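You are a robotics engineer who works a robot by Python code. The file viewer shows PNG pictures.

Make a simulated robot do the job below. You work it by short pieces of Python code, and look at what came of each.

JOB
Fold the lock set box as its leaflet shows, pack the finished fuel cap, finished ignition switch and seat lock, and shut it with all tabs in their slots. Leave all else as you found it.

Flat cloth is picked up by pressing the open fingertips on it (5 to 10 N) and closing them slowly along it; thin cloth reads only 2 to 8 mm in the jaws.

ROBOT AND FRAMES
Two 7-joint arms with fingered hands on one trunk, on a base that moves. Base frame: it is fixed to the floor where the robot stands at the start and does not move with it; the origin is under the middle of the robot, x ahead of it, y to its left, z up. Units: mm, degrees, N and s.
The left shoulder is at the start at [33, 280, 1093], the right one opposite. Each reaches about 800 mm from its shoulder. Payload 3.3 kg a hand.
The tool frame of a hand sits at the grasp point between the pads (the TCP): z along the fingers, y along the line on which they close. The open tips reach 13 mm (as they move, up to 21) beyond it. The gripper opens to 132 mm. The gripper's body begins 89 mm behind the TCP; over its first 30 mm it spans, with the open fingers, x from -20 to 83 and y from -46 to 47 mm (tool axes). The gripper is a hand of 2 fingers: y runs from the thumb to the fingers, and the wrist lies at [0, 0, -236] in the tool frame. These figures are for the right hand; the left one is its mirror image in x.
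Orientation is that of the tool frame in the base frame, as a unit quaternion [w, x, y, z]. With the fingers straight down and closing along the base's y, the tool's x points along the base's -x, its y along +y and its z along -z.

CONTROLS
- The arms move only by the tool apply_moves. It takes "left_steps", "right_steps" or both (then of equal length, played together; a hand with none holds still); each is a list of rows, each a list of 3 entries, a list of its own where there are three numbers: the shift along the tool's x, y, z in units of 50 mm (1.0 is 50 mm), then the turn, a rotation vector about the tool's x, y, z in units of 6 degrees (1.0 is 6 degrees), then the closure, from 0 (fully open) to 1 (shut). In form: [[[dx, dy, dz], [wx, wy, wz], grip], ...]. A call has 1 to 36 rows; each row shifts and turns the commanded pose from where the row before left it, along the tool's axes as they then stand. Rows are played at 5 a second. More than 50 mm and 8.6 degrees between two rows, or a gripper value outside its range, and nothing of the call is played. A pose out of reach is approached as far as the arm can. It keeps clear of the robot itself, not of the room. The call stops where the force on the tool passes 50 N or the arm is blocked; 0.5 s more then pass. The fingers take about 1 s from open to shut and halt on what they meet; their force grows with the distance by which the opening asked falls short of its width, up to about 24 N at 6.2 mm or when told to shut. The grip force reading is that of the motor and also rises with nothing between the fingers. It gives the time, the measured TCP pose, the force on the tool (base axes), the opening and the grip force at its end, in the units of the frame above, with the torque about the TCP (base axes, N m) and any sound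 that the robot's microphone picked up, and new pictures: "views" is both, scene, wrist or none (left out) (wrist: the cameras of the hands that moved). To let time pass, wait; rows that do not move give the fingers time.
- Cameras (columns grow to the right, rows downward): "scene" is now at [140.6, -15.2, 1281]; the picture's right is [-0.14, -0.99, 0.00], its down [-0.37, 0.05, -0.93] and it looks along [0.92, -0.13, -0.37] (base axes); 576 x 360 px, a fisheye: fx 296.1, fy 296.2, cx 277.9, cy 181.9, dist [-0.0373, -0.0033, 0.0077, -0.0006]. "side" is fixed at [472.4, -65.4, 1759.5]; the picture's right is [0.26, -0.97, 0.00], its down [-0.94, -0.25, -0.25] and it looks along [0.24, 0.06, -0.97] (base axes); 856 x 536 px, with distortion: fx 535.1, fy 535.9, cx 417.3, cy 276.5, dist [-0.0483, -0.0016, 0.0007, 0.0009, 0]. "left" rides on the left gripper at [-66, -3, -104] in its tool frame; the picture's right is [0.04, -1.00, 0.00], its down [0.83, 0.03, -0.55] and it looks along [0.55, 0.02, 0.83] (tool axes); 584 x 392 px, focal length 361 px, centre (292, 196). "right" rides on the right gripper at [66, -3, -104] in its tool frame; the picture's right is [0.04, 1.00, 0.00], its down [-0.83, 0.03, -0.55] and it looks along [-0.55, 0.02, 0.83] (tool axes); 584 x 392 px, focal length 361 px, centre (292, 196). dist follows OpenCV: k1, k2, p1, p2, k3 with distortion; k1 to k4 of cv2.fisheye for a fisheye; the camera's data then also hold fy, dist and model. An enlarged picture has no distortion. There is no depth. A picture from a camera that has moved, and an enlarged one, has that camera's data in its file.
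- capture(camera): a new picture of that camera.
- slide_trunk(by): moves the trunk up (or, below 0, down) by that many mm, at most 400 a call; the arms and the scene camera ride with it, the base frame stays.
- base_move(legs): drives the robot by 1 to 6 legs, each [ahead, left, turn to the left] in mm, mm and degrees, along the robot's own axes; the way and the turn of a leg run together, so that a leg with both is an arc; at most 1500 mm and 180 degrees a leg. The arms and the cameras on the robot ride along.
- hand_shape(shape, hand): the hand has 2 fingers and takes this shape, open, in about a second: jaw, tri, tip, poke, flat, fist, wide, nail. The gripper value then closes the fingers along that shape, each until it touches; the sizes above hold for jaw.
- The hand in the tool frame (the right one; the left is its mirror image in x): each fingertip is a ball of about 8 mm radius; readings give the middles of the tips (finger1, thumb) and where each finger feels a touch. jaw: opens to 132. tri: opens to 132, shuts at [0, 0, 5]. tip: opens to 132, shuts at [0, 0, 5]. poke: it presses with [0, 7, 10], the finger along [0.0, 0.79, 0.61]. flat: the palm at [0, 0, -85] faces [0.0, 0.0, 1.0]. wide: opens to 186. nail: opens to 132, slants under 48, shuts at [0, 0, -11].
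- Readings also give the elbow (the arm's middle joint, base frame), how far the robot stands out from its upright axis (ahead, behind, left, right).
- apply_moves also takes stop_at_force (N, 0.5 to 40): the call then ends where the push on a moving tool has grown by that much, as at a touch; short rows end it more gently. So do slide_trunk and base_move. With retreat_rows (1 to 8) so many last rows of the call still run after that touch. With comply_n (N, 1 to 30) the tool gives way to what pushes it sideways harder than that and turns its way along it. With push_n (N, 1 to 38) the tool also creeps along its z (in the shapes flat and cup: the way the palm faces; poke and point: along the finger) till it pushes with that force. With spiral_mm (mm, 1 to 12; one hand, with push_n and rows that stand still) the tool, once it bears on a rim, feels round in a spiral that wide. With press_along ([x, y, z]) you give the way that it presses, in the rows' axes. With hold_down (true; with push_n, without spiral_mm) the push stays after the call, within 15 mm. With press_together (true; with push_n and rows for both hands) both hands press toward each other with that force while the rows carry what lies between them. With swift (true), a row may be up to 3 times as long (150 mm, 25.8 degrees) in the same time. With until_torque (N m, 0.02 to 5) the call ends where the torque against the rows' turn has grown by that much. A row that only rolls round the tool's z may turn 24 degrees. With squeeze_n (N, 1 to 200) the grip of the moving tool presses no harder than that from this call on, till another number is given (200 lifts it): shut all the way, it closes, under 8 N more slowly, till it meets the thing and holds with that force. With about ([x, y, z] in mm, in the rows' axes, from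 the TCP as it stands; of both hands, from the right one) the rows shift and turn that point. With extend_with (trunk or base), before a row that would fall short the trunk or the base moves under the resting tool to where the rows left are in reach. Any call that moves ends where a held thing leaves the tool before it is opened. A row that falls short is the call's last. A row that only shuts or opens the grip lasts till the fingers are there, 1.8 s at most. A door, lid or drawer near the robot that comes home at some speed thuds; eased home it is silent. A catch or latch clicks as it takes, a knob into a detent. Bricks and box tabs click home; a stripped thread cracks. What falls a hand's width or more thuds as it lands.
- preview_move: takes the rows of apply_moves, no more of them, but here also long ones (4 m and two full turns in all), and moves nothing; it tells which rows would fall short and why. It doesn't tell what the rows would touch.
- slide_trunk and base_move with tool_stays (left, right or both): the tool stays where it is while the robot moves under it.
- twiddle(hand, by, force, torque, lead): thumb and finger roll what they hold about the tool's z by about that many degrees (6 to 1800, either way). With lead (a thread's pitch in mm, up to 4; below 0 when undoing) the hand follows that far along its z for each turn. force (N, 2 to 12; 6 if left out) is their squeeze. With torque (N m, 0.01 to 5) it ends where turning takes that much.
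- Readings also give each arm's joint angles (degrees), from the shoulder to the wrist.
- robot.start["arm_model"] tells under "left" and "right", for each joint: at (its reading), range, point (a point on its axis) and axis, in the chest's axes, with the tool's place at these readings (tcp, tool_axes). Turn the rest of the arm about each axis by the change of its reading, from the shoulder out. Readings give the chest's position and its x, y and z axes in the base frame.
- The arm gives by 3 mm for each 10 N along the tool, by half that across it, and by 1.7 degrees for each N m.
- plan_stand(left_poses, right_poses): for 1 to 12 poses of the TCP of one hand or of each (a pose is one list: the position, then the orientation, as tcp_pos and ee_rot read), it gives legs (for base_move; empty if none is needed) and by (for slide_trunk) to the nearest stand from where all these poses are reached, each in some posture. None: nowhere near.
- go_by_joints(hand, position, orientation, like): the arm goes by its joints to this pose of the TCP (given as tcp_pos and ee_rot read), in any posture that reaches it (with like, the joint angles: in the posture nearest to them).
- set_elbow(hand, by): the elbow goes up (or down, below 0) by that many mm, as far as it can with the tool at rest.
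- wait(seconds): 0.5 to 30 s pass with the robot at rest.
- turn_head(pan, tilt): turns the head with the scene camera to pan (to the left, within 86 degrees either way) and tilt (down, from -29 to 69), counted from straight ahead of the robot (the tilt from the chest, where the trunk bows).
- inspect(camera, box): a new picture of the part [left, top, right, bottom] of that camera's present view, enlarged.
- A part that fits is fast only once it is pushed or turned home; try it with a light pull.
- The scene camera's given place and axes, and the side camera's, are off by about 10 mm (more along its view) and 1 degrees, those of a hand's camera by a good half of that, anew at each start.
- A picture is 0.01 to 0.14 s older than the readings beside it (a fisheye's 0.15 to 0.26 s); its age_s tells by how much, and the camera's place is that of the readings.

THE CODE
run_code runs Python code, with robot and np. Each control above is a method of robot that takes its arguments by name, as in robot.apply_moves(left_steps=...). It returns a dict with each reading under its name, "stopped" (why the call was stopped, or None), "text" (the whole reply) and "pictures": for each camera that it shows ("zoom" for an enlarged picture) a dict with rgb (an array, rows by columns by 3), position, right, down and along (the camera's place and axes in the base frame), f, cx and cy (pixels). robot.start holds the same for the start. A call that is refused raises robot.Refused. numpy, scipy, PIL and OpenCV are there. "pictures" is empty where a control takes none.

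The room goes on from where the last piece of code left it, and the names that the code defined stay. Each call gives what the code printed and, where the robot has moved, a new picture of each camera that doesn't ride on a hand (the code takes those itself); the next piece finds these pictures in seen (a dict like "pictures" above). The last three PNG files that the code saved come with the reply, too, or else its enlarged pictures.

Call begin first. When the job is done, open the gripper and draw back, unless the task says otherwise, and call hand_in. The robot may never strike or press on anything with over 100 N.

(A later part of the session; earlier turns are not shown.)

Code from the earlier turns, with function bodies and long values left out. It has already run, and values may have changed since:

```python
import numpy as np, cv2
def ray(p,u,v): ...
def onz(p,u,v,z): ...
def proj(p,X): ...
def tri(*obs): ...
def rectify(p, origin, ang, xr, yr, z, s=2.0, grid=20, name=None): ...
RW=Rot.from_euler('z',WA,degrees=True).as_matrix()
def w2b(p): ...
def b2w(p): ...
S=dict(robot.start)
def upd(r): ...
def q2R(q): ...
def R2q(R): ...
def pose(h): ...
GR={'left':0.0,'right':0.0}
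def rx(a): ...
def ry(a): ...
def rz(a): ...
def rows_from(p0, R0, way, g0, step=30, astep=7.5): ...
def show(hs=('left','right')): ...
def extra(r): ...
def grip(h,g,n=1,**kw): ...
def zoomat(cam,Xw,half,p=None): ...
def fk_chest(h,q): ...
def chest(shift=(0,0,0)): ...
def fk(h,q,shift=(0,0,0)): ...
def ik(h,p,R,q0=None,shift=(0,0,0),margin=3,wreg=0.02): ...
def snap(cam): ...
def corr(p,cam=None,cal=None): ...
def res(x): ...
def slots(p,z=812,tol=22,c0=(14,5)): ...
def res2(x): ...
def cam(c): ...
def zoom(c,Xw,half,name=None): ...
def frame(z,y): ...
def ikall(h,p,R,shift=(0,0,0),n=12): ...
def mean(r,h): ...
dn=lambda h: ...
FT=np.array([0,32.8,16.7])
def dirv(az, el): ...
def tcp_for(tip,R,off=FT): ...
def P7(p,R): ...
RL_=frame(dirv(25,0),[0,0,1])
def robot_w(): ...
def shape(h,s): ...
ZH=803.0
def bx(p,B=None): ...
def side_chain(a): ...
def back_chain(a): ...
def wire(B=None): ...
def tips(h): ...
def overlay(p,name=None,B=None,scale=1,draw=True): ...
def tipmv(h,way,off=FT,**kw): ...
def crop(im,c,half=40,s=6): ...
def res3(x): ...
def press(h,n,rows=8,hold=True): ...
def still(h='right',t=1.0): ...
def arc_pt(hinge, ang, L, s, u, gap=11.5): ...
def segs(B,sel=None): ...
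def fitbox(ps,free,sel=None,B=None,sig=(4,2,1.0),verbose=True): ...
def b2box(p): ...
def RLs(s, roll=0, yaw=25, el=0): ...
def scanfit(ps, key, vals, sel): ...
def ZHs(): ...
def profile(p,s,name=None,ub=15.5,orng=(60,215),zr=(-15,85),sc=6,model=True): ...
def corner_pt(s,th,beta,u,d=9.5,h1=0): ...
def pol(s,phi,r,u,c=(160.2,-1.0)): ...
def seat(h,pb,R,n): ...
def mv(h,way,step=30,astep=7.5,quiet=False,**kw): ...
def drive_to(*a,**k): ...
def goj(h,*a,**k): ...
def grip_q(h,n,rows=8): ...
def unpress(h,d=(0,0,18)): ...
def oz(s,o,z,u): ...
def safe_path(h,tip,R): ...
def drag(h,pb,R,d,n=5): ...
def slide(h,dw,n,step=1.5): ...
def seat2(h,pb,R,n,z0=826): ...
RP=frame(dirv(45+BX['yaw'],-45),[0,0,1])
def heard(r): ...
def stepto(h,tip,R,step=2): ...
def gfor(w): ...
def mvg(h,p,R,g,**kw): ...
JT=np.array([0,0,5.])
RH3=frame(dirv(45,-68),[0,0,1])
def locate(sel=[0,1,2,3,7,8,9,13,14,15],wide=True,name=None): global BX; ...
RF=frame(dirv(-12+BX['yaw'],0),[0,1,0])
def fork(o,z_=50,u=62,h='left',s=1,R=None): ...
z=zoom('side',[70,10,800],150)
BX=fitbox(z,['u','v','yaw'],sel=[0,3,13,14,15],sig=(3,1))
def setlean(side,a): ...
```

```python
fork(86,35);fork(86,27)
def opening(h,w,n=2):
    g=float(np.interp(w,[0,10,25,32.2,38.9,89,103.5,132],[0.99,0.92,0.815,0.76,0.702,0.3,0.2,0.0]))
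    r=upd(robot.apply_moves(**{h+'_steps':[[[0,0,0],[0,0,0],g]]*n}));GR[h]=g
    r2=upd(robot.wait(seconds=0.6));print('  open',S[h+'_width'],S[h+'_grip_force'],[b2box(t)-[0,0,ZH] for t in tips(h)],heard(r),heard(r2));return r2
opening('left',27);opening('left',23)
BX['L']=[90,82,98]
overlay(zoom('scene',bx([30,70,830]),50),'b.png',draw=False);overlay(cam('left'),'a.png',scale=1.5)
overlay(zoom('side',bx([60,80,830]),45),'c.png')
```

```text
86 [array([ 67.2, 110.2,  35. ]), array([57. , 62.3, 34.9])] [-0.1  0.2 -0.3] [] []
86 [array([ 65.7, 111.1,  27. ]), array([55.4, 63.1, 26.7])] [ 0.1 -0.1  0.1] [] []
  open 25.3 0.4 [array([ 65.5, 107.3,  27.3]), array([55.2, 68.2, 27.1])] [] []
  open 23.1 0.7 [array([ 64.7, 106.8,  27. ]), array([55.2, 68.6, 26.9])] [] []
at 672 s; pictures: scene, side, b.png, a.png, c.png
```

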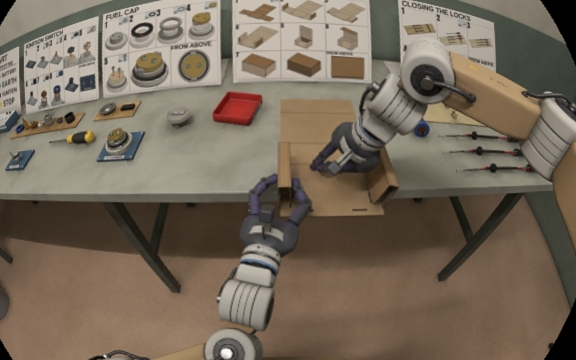

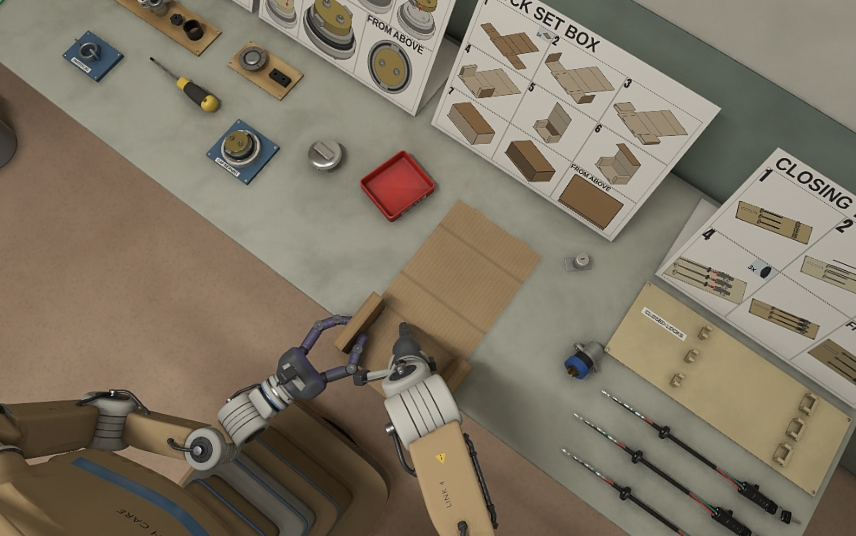

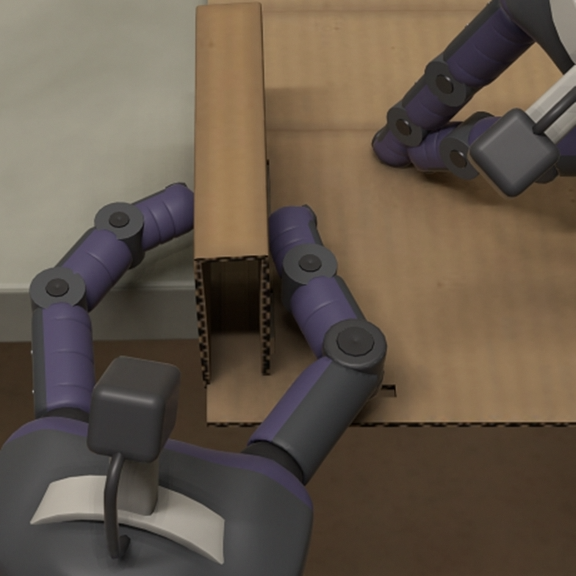

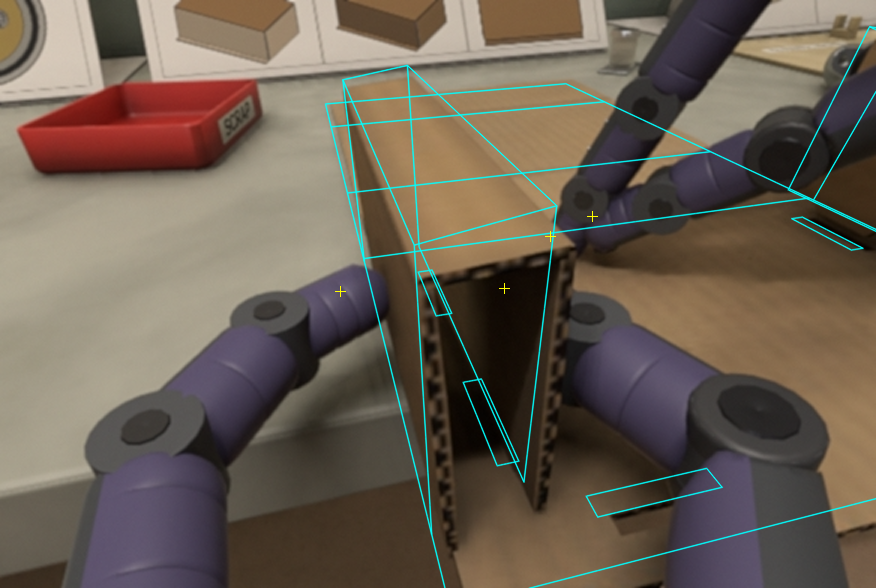

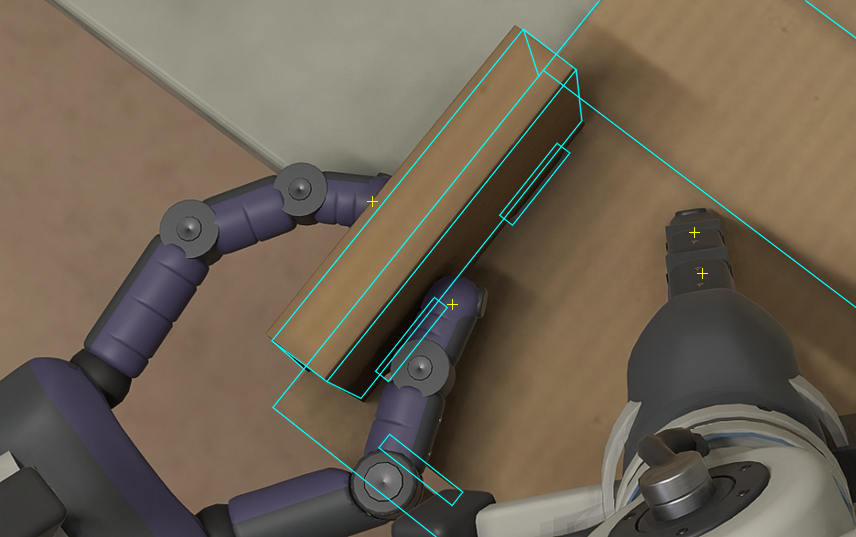

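```python
unpress('right',(0,0,20))
tipmv('right',[(oz(1,25,95,112),RH3),(oz(1,83,95,100),RH3),(oz(1,83,78,100),RH3)],quiet=True)
for z_ in (74,72,70,68.5,67):
    r=stepto('right',oz(1,83,z_,100),RH3)
    if S['right_force'][2]>7: break
overlay(zoom('scene',bx([30,70,830]),50),'b.png',draw=False);overlay(cam('left'),'a.png',scale=1.5,draw=False)
```

```text
[99.9 81.7 73.5] F [-0.5 -0.2  0.1] []
   [99.9 81.2 72. ] F [ 0.3 -0.6 -0.1] []
   [101.3  81.9  70.8] F [-0.3 -0.7  0.9] []
   [100.7  81.5  68.2] F [ 0.1 -1.1  3. ] ['heard: click, click']
   [100.4  81.3  68. ] F [-0.2  0.   4.4] []
at 679 s; pictures: scene, side, b.png, a.png
```

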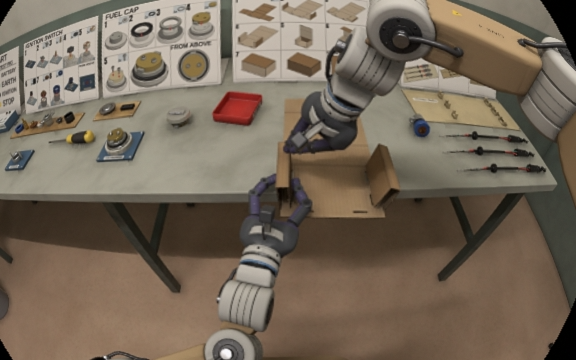

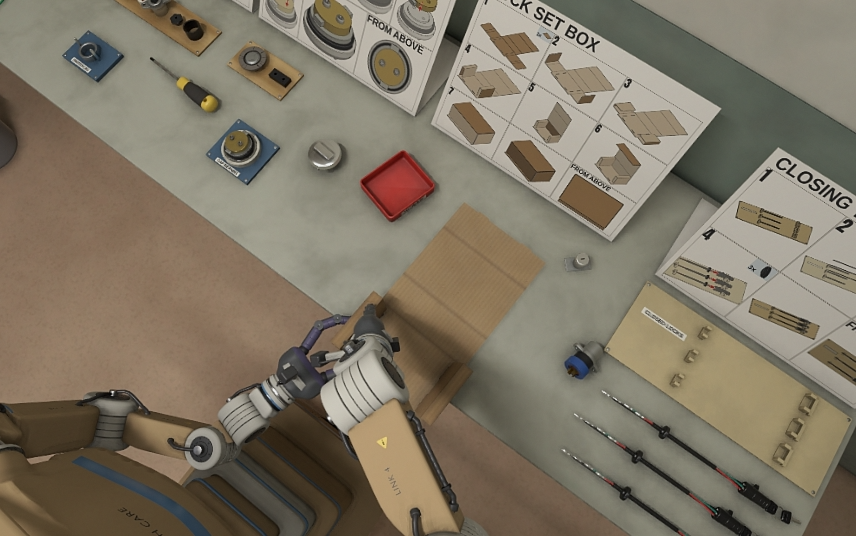

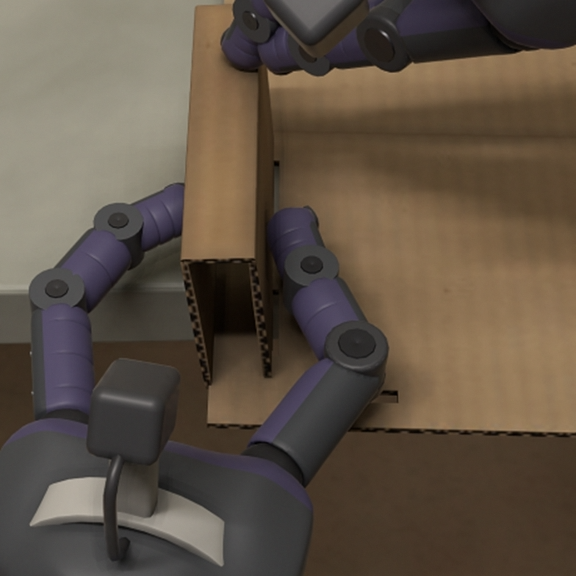

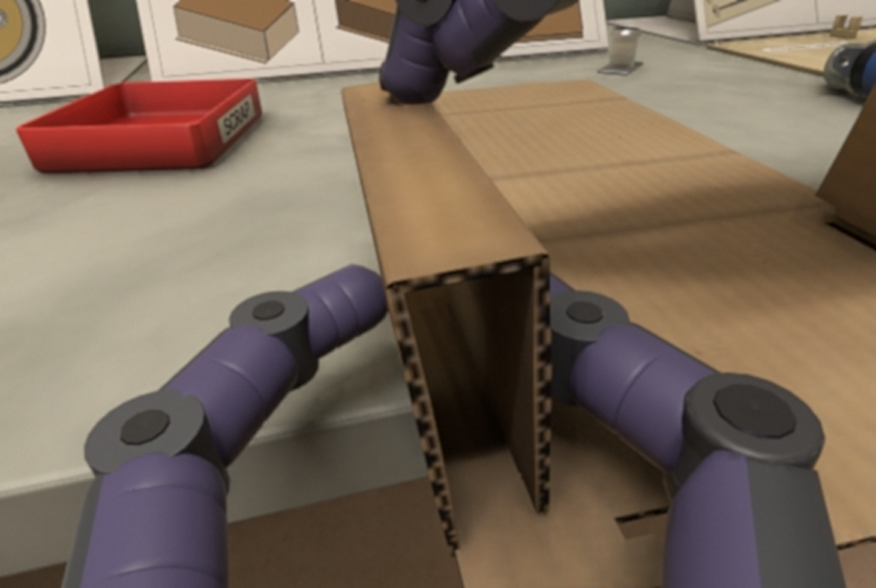

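```python
r=opening('left',30)
grip_q('right',13);print(b2box(tips('right')[0]),RW.T@np.array(S['right_force']))
z=zoom('side',[70,10,800],150)
BX=fitbox(z,['u','v','yaw'],sel=[0,13,14,15],sig=(6,3,1));BX['L']=[86,94,86]
overlay(z,'c.png')
tipmv('left',(oz(1,90.5,16,62),RF),off=JT,quiet=True,step=3);print([b2box(t)-[0,0,ZH] for t in tips('left')])
r=slide('right',rz(BX['yaw'])@[0,-6,0],13,step=1)
overlay(zoom('scene',bx([30,70,830]),50),'b.png',draw=False)
```

```text
open 29.5 0.0 [array([ 66.9, 110.1,  27.3]), array([55.5, 65.7, 27.1])] [] []
[ 98.8  83.2 872.3] [-2.1 -2.4 11.8]
fit {'u': -70.9, 'v': 3.5, 'yaw': -3.0, 'R': [76, 86, 94], 'L': [90, 82, 98], 'B': [0, 0, 0]}
[array([ 66.8, 114.2,  16.9]), array([56.7, 69.5, 16.9])]
  >> right_touch: [[-0.3, 31.1, 12.3], -] | right joints allow a turn about the tool's z of: [60.0, -320.0]
   right [100.6  81.3 869.6] FL [ 0.5 -0.8  0.4] FR [ 0.   1.1 11. ]
at 685 s; pictures: scene, side, c.png, b.png
```

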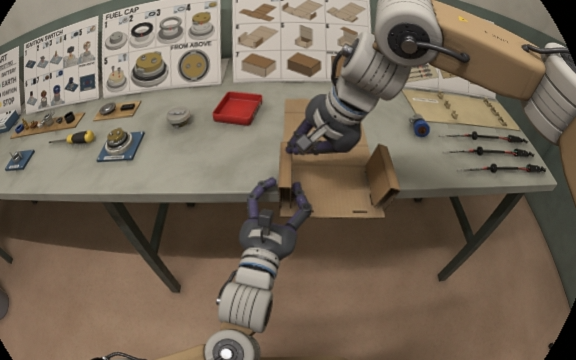

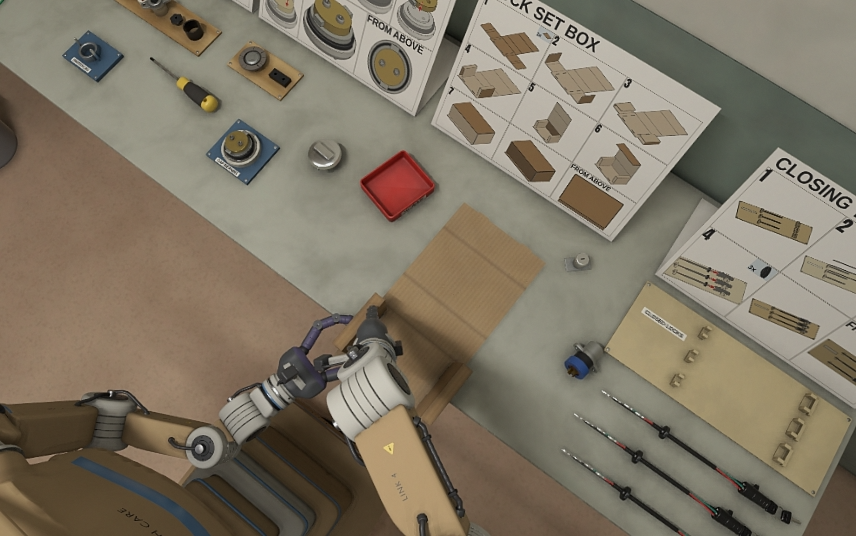

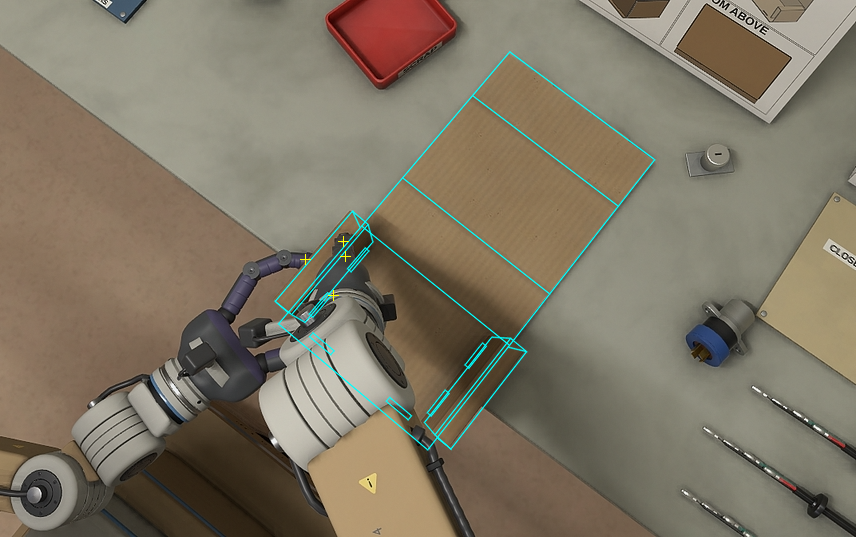

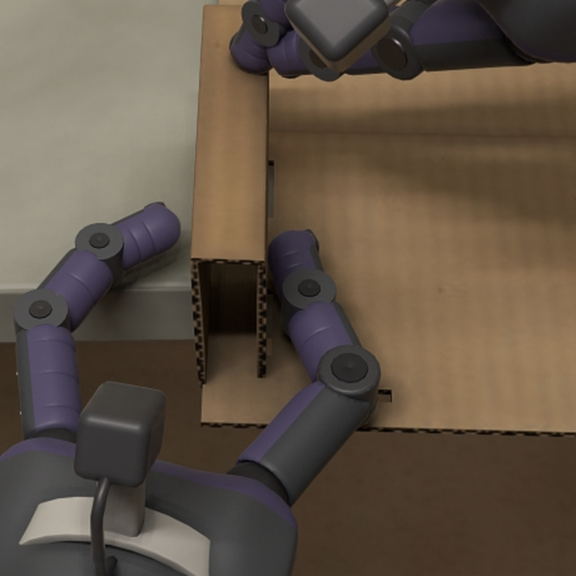

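```python
tipmv('left',(oz(1,87,20,62),RF),off=JT,quiet=True,step=3)
opening('left',38)
tipmv('left',[(oz(1,87,25,-25),RF)],off=JT,quiet=True,step=10)
unpress('right',(0,0,22))
tipmv('right',[(oz(1,20,130,100),RH3)],quiet=True)
BX['L']=[90,90,90]
z=zoom('side',[70,10,800],150)
BX=fitbox(z,['u','v','yaw'],sel=[0,3,4,13,14,15],sig=(3,1));overlay(z,'c.png')
overlay(zoom('scene',bx([30,70,830]),50),'b.png',draw=False);overlay(cam('left'),'a.png',scale=1.5,draw=False)
```

```text
open 37.0 0.1 [array([ 68.4, 117.1,  19.3]), array([57.7, 63.1, 18.8])] [] []
fit {'u': -71.8, 'v': 1.7, 'yaw': -2.8, 'R': [76, 86, 94], 'L': [90, 90, 90], 'B': [0, 0, 0]}
at 692 s; pictures: scene, side, c.png, b.png, a.png
```

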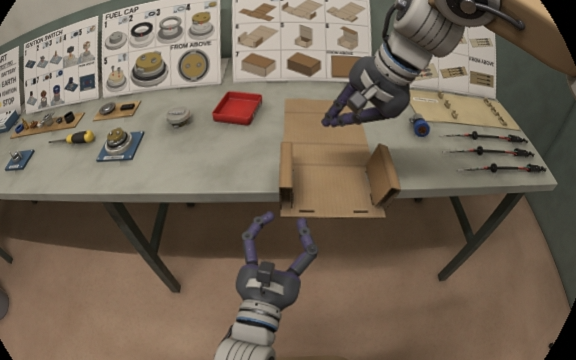

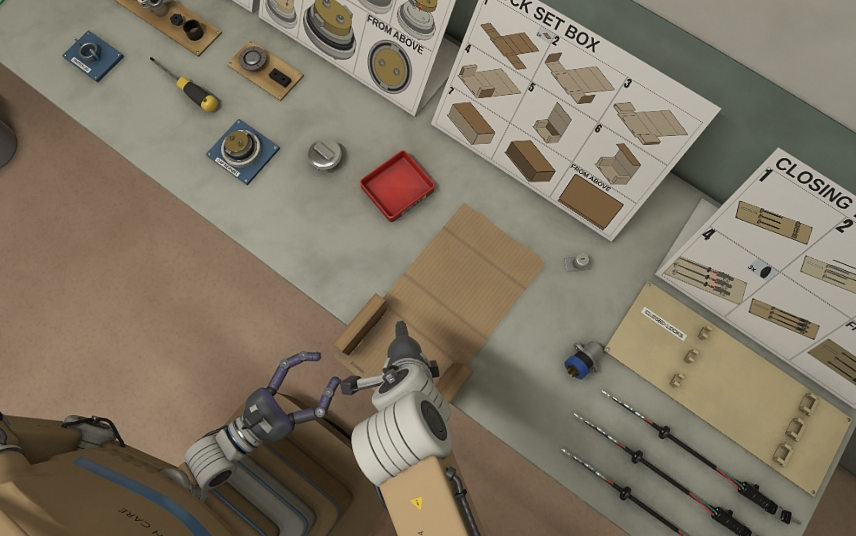

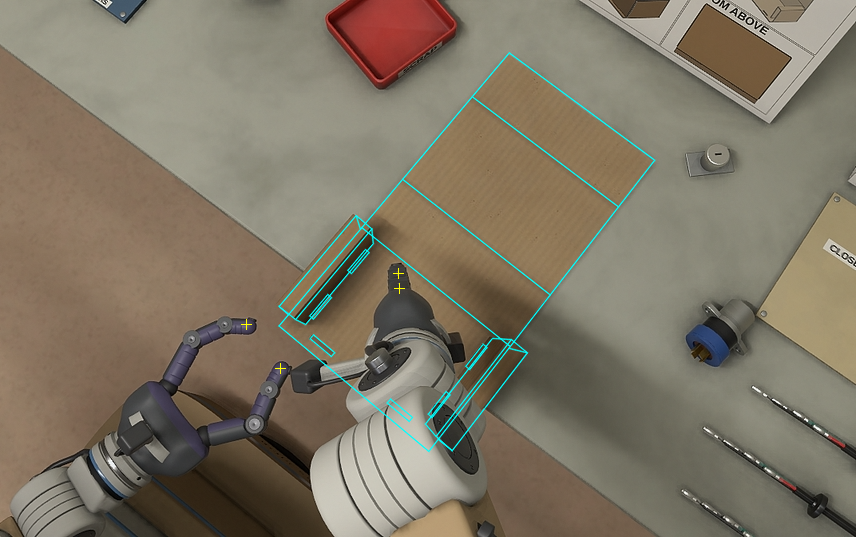

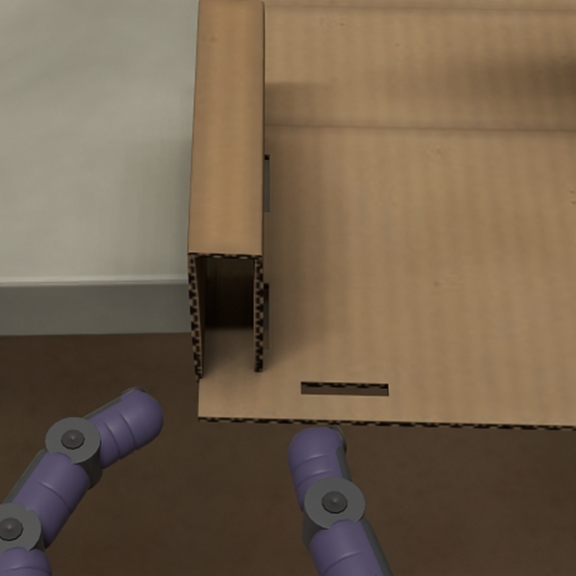

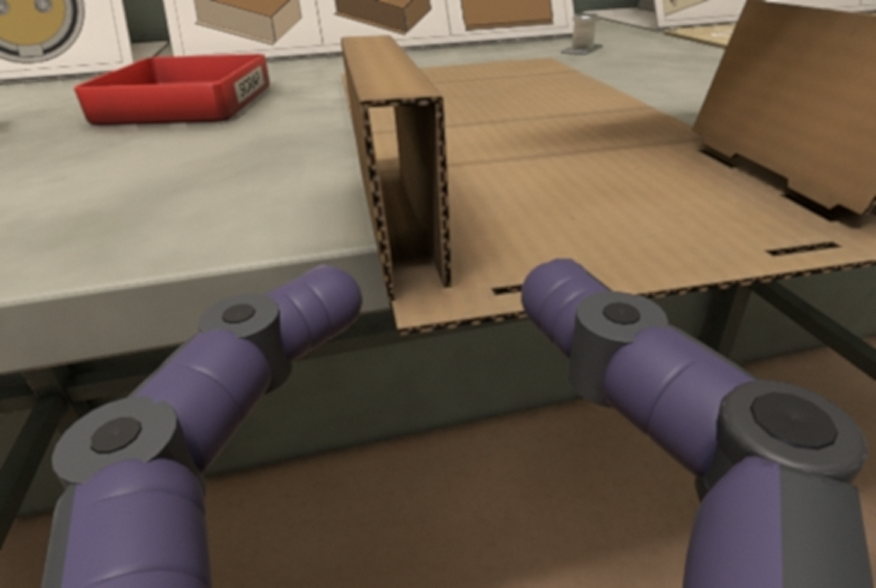

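```python
tipmv('left',[(oz(1,150,40,-40),RF)],off=JT,quiet=True)
drive_to(-720,-85)
shape('left','flat');shape('right','jaw')
RH3L=frame(dirv(-45,-68),[0,0,1])
RFR=frame(dirv(12+BX['yaw'],0),[0,-1,0])
opening('right',45)
goj('right',tcp_for([-345,-170,860],RFR,JT),RFR,like=[-14,0,-45,114,28,-6,-66])
goj('left',tcp_for([-200,0,940],RH3L),RH3L,like=[110,25,-90,105,-65,5,50])
drive_to(-490,-85)
z=locate(sel=[0,3,4,13,14,15],wide=False);scanfit([z],('R',0),np.arange(65,90),[10]);overlay(z,'a.png')
```

```text
robot [-712.8  -84.1   -0.7]
  open 45.6 0.1 [array([-121.5, -176.4,  140. ]), array([-159.6, -218.5,  117.9])] [] []
Traceback (most recent call last):
  File "code98", line 8, in <module>
    goj('right',tcp_for([-345,-170,860],RFR,JT),RFR,like=[-14,0,-45,114,28,-6,-66])
    ~~~^^^^^^^^^^^^^^^^^^^^^^^^^^^^^^^^^^^^^^^^^^^^^^^^^^^^^^^^^^^^^^^^^^^^^^^^^^^^
  File "code49", line 24, in goj
    def goj(h,*a,**k): EST.pop(h,None);return _goj(h,*a,**k)
                                              ~~~~^^^^^^^^^^
  File "code26", line 9, in goj
    r=upd(robot.go_by_joints(hand=h,position=[float(x) for x in w2b(p)],orientation=R2q(RW@R),**kw));extra(r);show(h);return r
          ~~~~~~~~~~~~~~~~~~^^^^^^^^^^^^^^^^^^^^^^^^^^^^^^^^^^^^^^^^^^^^^^^^^^^^^^^^^^^^^^^^^^^^^^^
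Refused: it found no way there; nothing moved
at 700 s; pictures: scene, side
```

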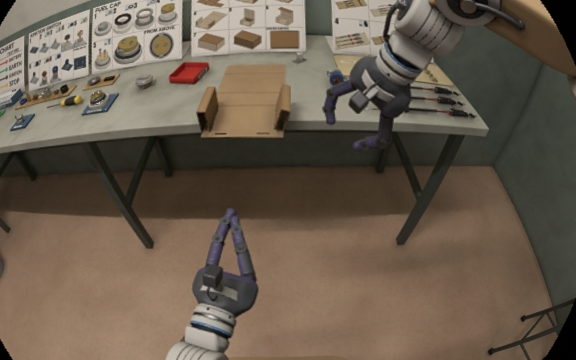

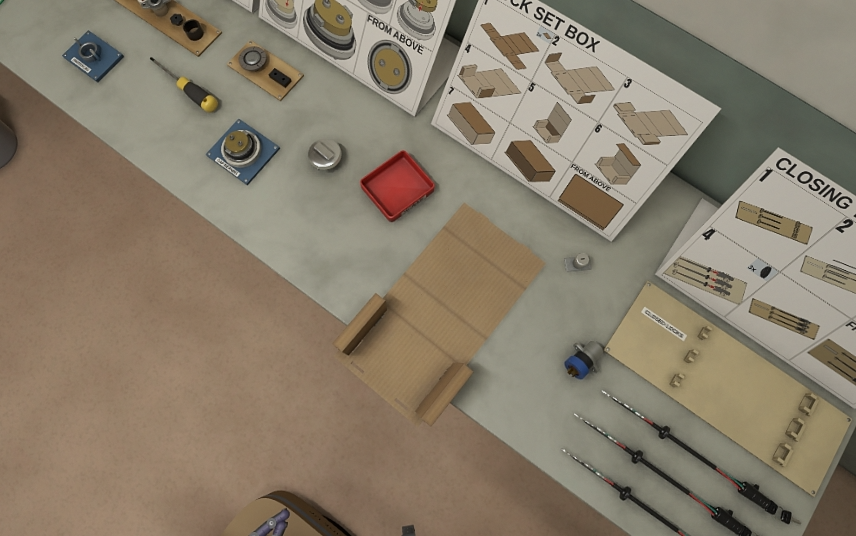

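```python
def goto(h,tip,R,off,seed):
    p=tcp_for(tip,R,off)
    q,e,a=ik(h,p,R,seed);print('ik',q,e,a)
    try: return goj(h,p,R,like=q)
    except robot.Refused as ex: print('refused',ex)
goto('left',[-220,70,940],RH3L,FT,[110,25,-90,105,-65,5,50])
for q0 in ([-14,10,-45,114,28,-6,-66],[-14,10,-45,114,28,-6,100]):
    print(ik('right',tcp_for([-320,-200,850],RFR,JT),RFR,q0))
```

```text
ik [112.5  35.5 -86.6  99.5 -80.8   9.6 113.3] 0.0 0.0
left p [-245.5   96.1  942.2] z [0.26, -0.26, -0.93] y [0.65, -0.66, 0.37] F [-0.6  0.3 -0.2] M [-0.03, 0.02, 0.0] w 0.2 gf 0.0 tips [[-0.2, 32.1, 15.8], [0.9, 21.7, 2.0]] q [117.4, 35.9, -93.0, 102.1, -76.1, 12.1, 116.0]
(array([-24.2,   0.7, -35.6, 126.8,  21.9,  -6.5,  71. ]), 0.0, 0.0)
(array([-17.7,   8.2, -45.5, 126.5,  35.1,  -7.3,  73.2]), 0.0, 0.0)
at 705 s; pictures: scene, side
```

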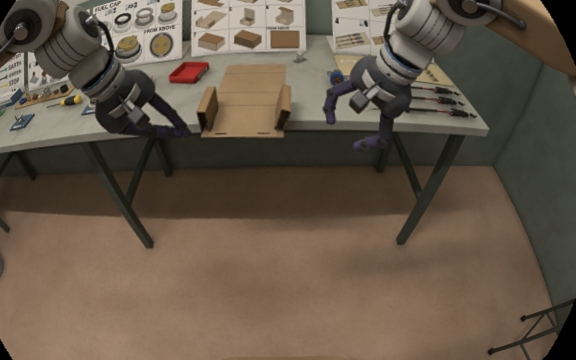

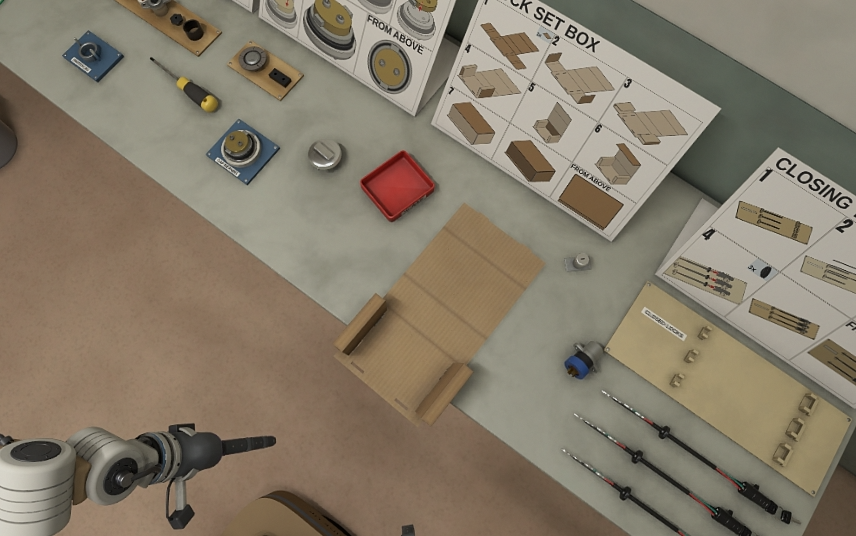

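```python
RFR=frame(dirv(13+BX['yaw'],0),[0,-1,0])
goto('right',[-330,-190,850],RFR,JT,[-17,8,-45,126,35,-7,73])
drive_to(-490,-65)
z=locate(sel=[0,3,4,13,14,15],wide=False);overlay(zoom('side',bx([60,-50,830]),70),'a.png')
```

```text
ik [-19.1   7.9 -46.9 126.8  34.9  -6.2  72. ] 0.0 0.0
refused it found no way there; nothing moved
robot [-490.   -62.4   -0.8]
fit {'u': -71.9, 'v': 2.0, 'yaw': -2.8, 'R': [76, 86, 94], 'L': [90, 90, 90], 'B': [0, 0, 0]}
at 707 s; pictures: scene, side, a.png
```

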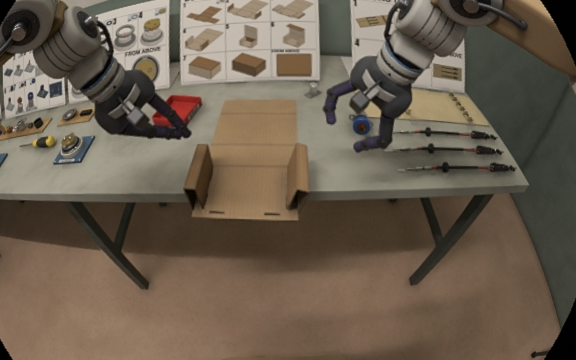

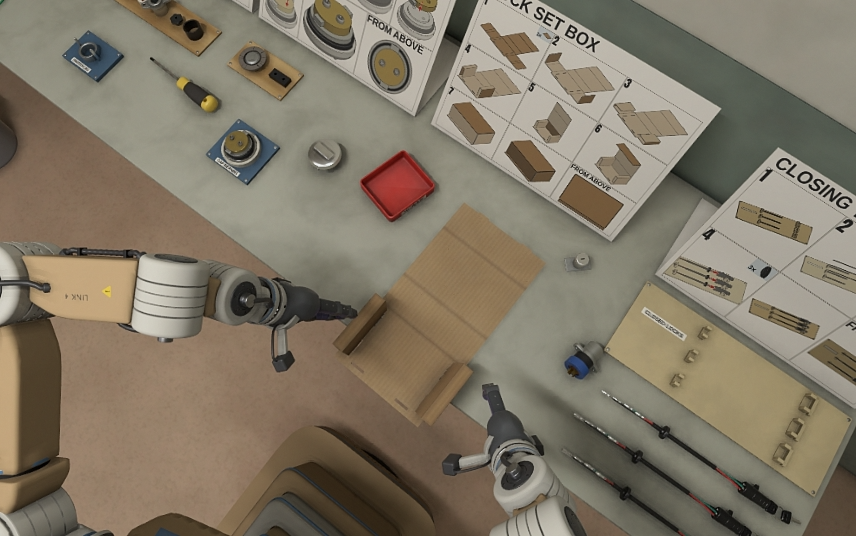

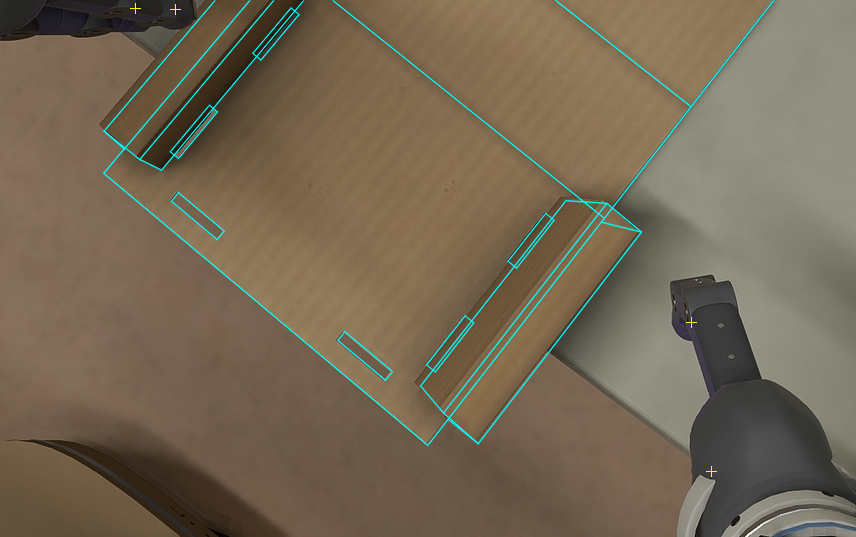

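```python
drive_to(-720,-65)
show('right')
r=goto('right',[-300,-200,900],RP,JT,[72,35,-55,115,-70,-20,110])
r=goto('right',[-330,-250,840],RL_,JT,[-8,28,-50,112,30,5,10])
```

```text
robot [-723.9  -67.    -0.8]
right p [-232.4 -173.   937.4] z [0.26, 0.27, -0.93] y [0.65, 0.66, 0.37] F [-0.  -1.1 -0.8] M [-0.0, 0.01, 0.02] w 45.6 gf 0.1 tips [[0.0, 29.8, 5.1], [0.1, -31.1, 4.2]] q [117.1, 19.5, -97.4, 88.0, -70.4, 12.8, 117.2]
ik [ 76.8  43.3 -55.9 133.1 -79.6 -23.5 126.2] 0.0 0.0
right p [-302.9 -203.2  904.7] z [0.52, 0.48, -0.71] y [0.52, 0.48, 0.71] F [-0.2  0.5  0.2] M [0.01, -0.04, 0.01] w 45.6 gf 0.0 tips [[0.0, 29.8, 5.1], [0.1, -31.1, 4.2]] q [83.7, 45.6, -64.6, 134.3, -73.8, -22.8, 128.0]
ik [-10.7  45.  -43.2 129.   29.5  -5.9  18.8] 0.0 0.0
right p [-334.8 -252.1  839. ] z [0.9, 0.43, -0.0] y [0.0, 0.0, 1.0] F [ 0.  -0.4 -0.5] M [0.03, -0.01, -0.01] w 45.6 gf 0.1 tips [[0.0, 29.8, 5.1], [0.1, -31.1, 4.2]] q [-11.3, 44.7, -42.8, 129.1, 29.0, -5.8, 18.6]
at 714 s; pictures: scene, side
```

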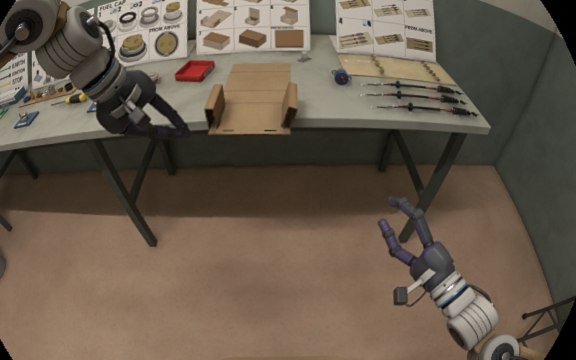

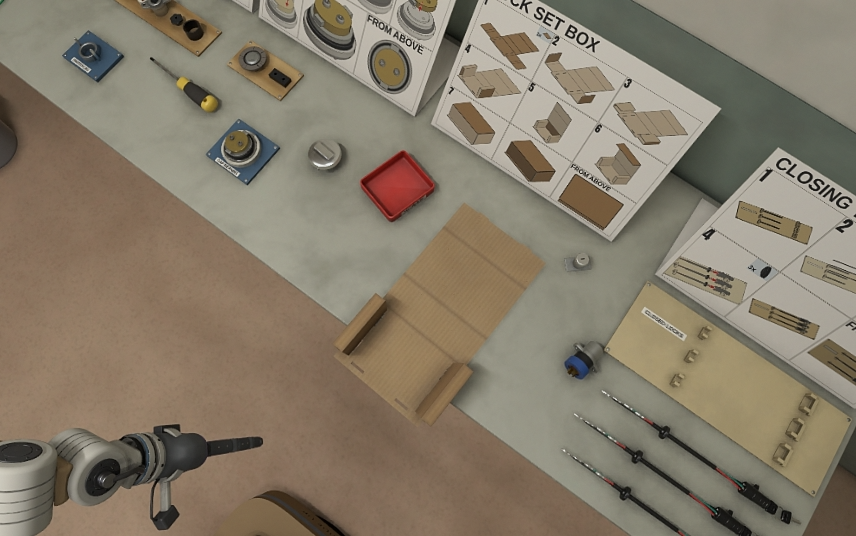

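```python
tipmv('right',([-330,-150,840],RFR),off=JT,quiet=True)
drive_to(-490,-65)
tipmv('left',[(bx([112,-20,930]),RH3L),(bx([112,-22,840]),RH3L)],quiet=True)
seat('left',(112,-22),RH3L,20)
z=locate(sel=[0,13,14,15],wide=False)
tipmv('right',[(oz(-1,93,30,-25),RFR)],off=JT,quiet=True)
print([b2box(t)-[0,0,ZH] for t in tips('right')])
overlay(cam('right'),'a.png',scale=1.5)
```

```text
robot [-485.3  -66.6   -0.9]
   seated [112.  -21.  808.7] [-0.   2.3 20.9]
fit {'u': -71.6, 'v': 3.0, 'yaw': -3.1, 'R': [76, 86, 94], 'L': [90, 90, 90], 'B': [0, 0, 0]}
[array([ -17.6, -122.3,   32.3]), array([-32.8, -63.4,  32.5])]
at 727 s; pictures: scene, side, a.png
```

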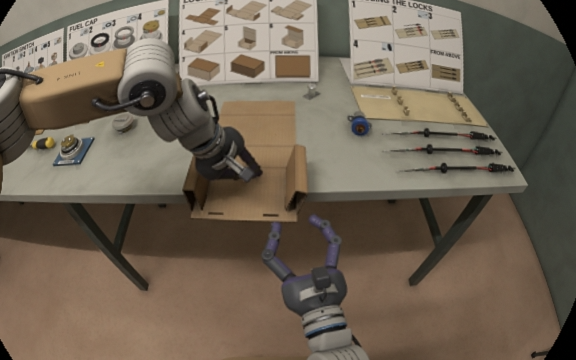

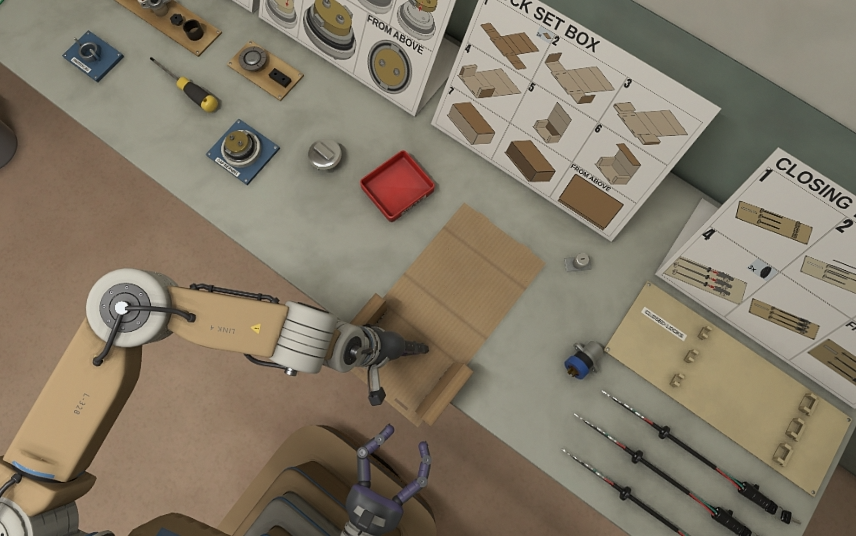

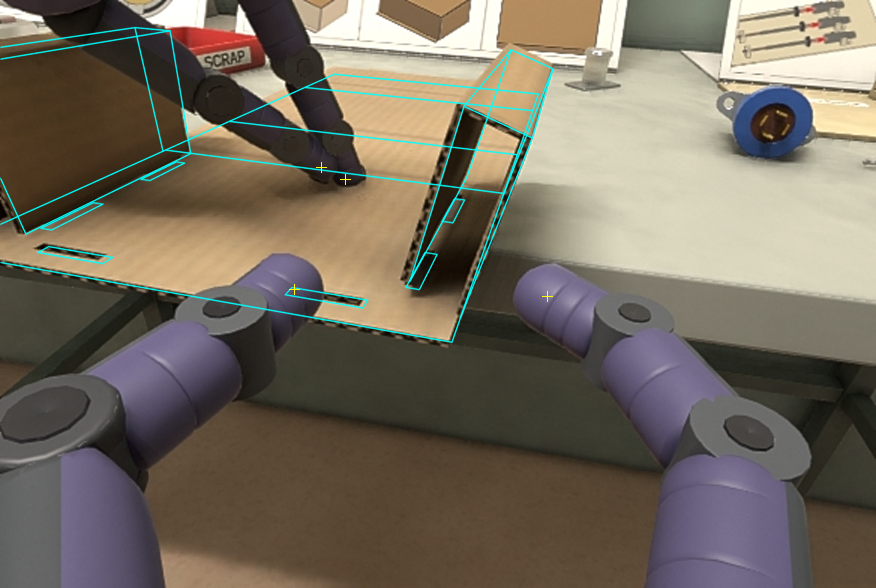

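```python
def forkR(o,z_=30,u=62): return fork(o,z_,u,h='right',s=-1,R=RFR)
tipmv('right',[(oz(-1,93,30,62),RFR)],off=JT,quiet=True,step=12)
opening('right',28);opening('right',19)
forkR(89);forkR(85)
overlay(cam('right'),'b.png',scale=1.5,draw=False)
for o in (81,78,75):
    f=forkR(o,29.5)
    if abs(f[1])>8.5: break
BX['R']=[110,72,112]
overlay(cam('right'),'a.png',scale=1.5)
```

```text
open 22.7 0.0 [array([  65. , -111.5,   28.2]), array([ 55.9, -75. ,  28.4])] [] []
  open 19.0 0.1 [array([  66.8, -112. ,   28.5]), array([ 58.9, -76.2,  29.3])] [] []
  >> left_touch: [[-0.1, 25.3, 12.6], -] | right joints allow a turn about the tool's z of: [0.0, -270.0] | stopped in row 2 (right hand): the held thing left the tool; the commanded pose is now the measured one
STOPPED stopped in row 2 (right hand): the held thing left the tool; the commanded pose is now the measured one
89 [array([  66.9, -111.8,   28.5]), array([ 59.1, -76. ,  29.3])] [-0.1 -0.7 -0.4] [] []
85 [array([  67.1, -105.6,   29.1]), array([ 57.8, -69.8,  29.4])] [-0.1 -3.5 -0.8] [] []
81 [array([  66.1, -101.1,   29.6]), array([ 58.3, -66.1,  30. ])] [ 0.7 -4.   1.2] [] []
78 [array([ 65.8, -98.8,  28.2]), array([ 58. , -63.8,  28.6])] [ 0.9 -5.3  0.5] [] []
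75 [array([ 66.5, -95.6,  28. ]), array([ 58.7, -60.7,  28.4])] [ 1.  -5.8  0.5] [] []
at 741 s; pictures: scene, side, b.png, a.png
```

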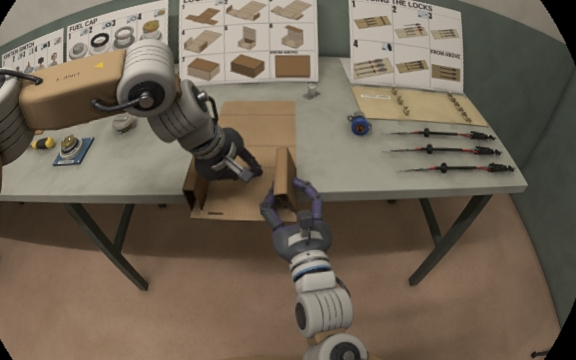

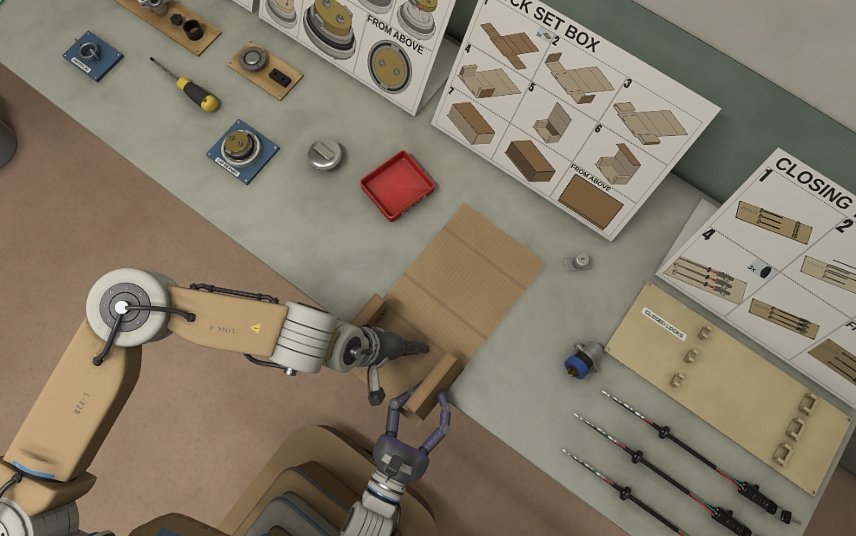

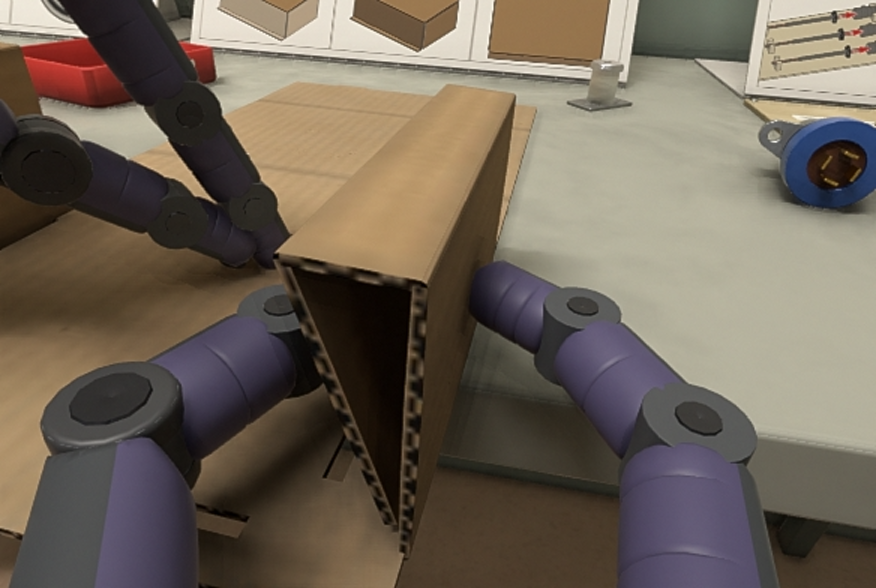

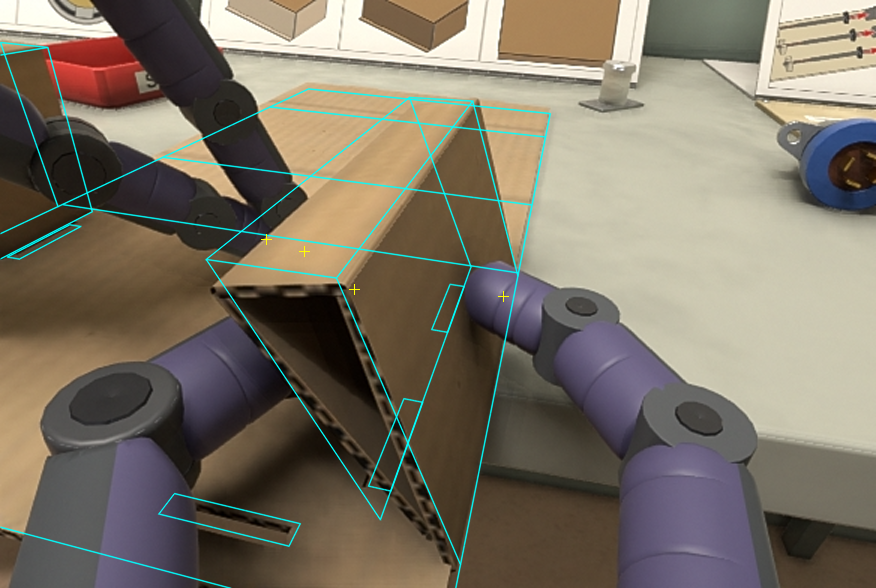

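```python
forkR(73.5,29.5);upd(robot.wait(seconds=3))
r=mv('right',(tcp_for(oz(-1,80,30,62),RFR,JT),RFR,0.70),quiet=True,step=2);print(heard(r))
forkR(90);upd(robot.wait(seconds=1))
tipmv('right',[(oz(-1,90,30,-20),RFR)],off=JT,quiet=True,step=12)
z=locate(sel=[0,13,14,15],wide=False)
BX['R']=[87,88,95]
profile(cam('right'),-1,'a.png',orng=(40,160),sc=7)
overlay(zoom('scene',bx([30,-80,830]),50),'b.png',draw=False)
```

```text
73.5 [array([ 66. , -93.2,  27.7]), array([ 58.2, -58.3,  28.1])] [ 1.1 -6.1 -0.7] [] []
[]
90 [array([  67.9, -117.8,   28.7]), array([ 52.7, -61.9,  29.5])] [ 0.4  1.  -0.2] [] []
fit {'u': -70.8, 'v': 3.8, 'yaw': -3.6, 'R': [110, 72, 112], 'L': [90, 90, 90], 'B': [0, 0, 0]}
at 752 s; pictures: scene, side, a.png, b.png
```

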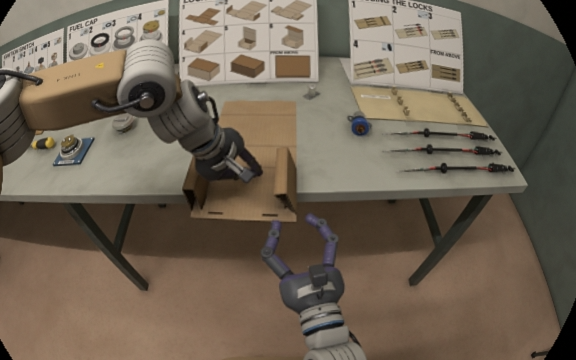

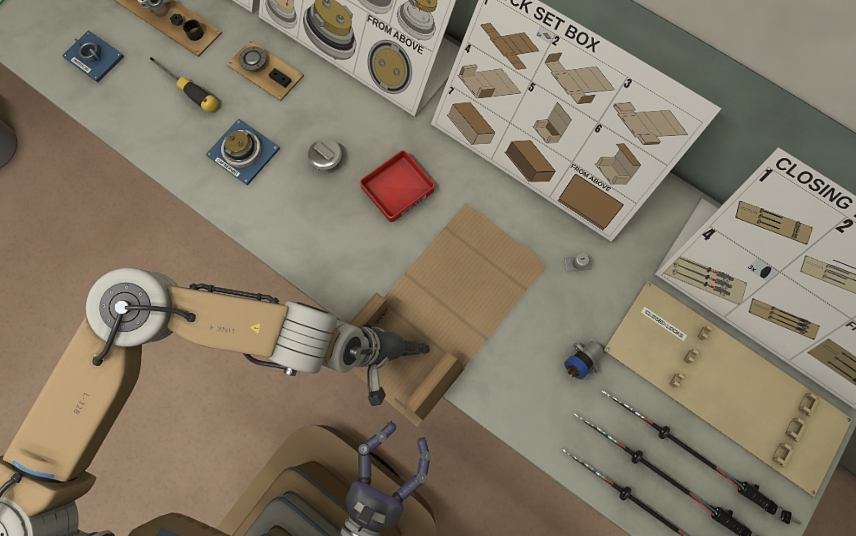

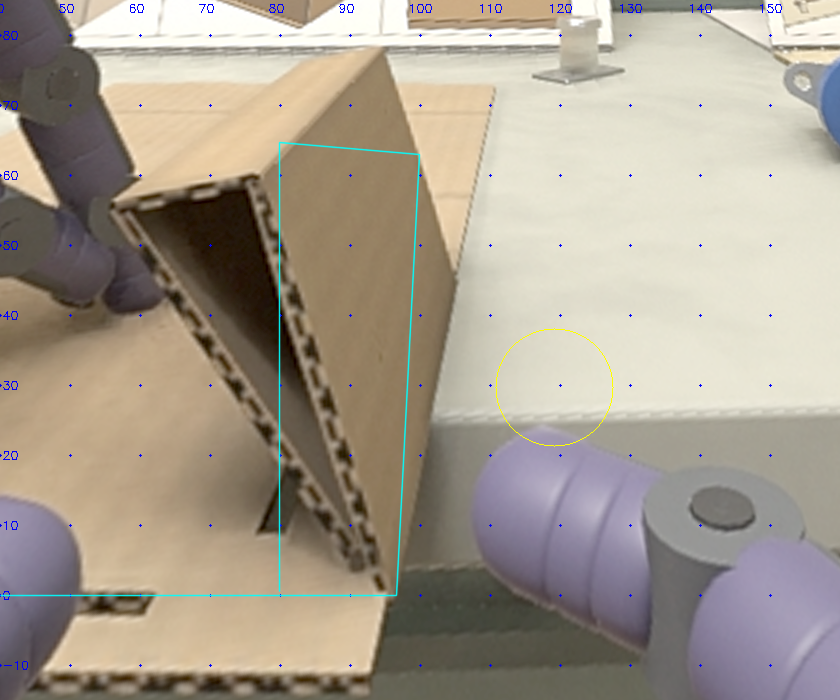

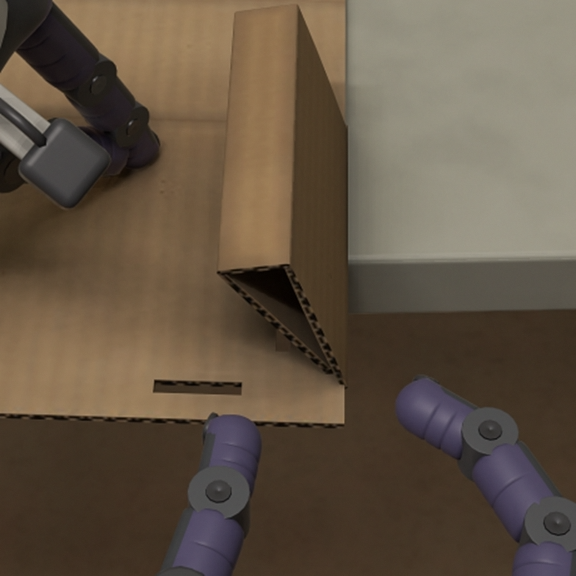

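```python
print(RFR,RH3L,GR)
show()
```

```text
[[-0.   0.2  1. ]
 [ 0.  -1.   0.2]
 [ 1.   0.   0. ]] [[ 0.7  0.7  0.3]
 [ 0.7 -0.7 -0.3]
 [ 0.   0.4 -0.9]] {'left': 0.0, 'right': 0.7}
left p [ 15.5  -0.  810.9] z [0.29, -0.29, -0.91] y [0.65, -0.64, 0.41] F [ 1.   1.3 21.7] M [-0.52, -0.55, 0.0] w 0.2 gf 0.0 tips [[-0.3, 29.6, 16.0], [-0.2, 21.2, 2.8]] q [102.5, 15.7, -105.4, 87.8, -56.2, -2.9, 119.3]
right p [-102.2  -86.9  833.1] z [0.98, 0.18, 0.0] y [0.18, -0.98, -0.0] F [-0.2  0.5 -0.7] M [0.0, -0.04, -0.04] w 39.5 gf 0.0 tips [[-0.4, 28.9, 5.5], [0.2, -29.1, 5.6]] q [-9.2, -1.8, -61.7, 109.7, 48.3, -0.6, 70.8]
at 752 s; pictures: none, as the robot has not moved
```

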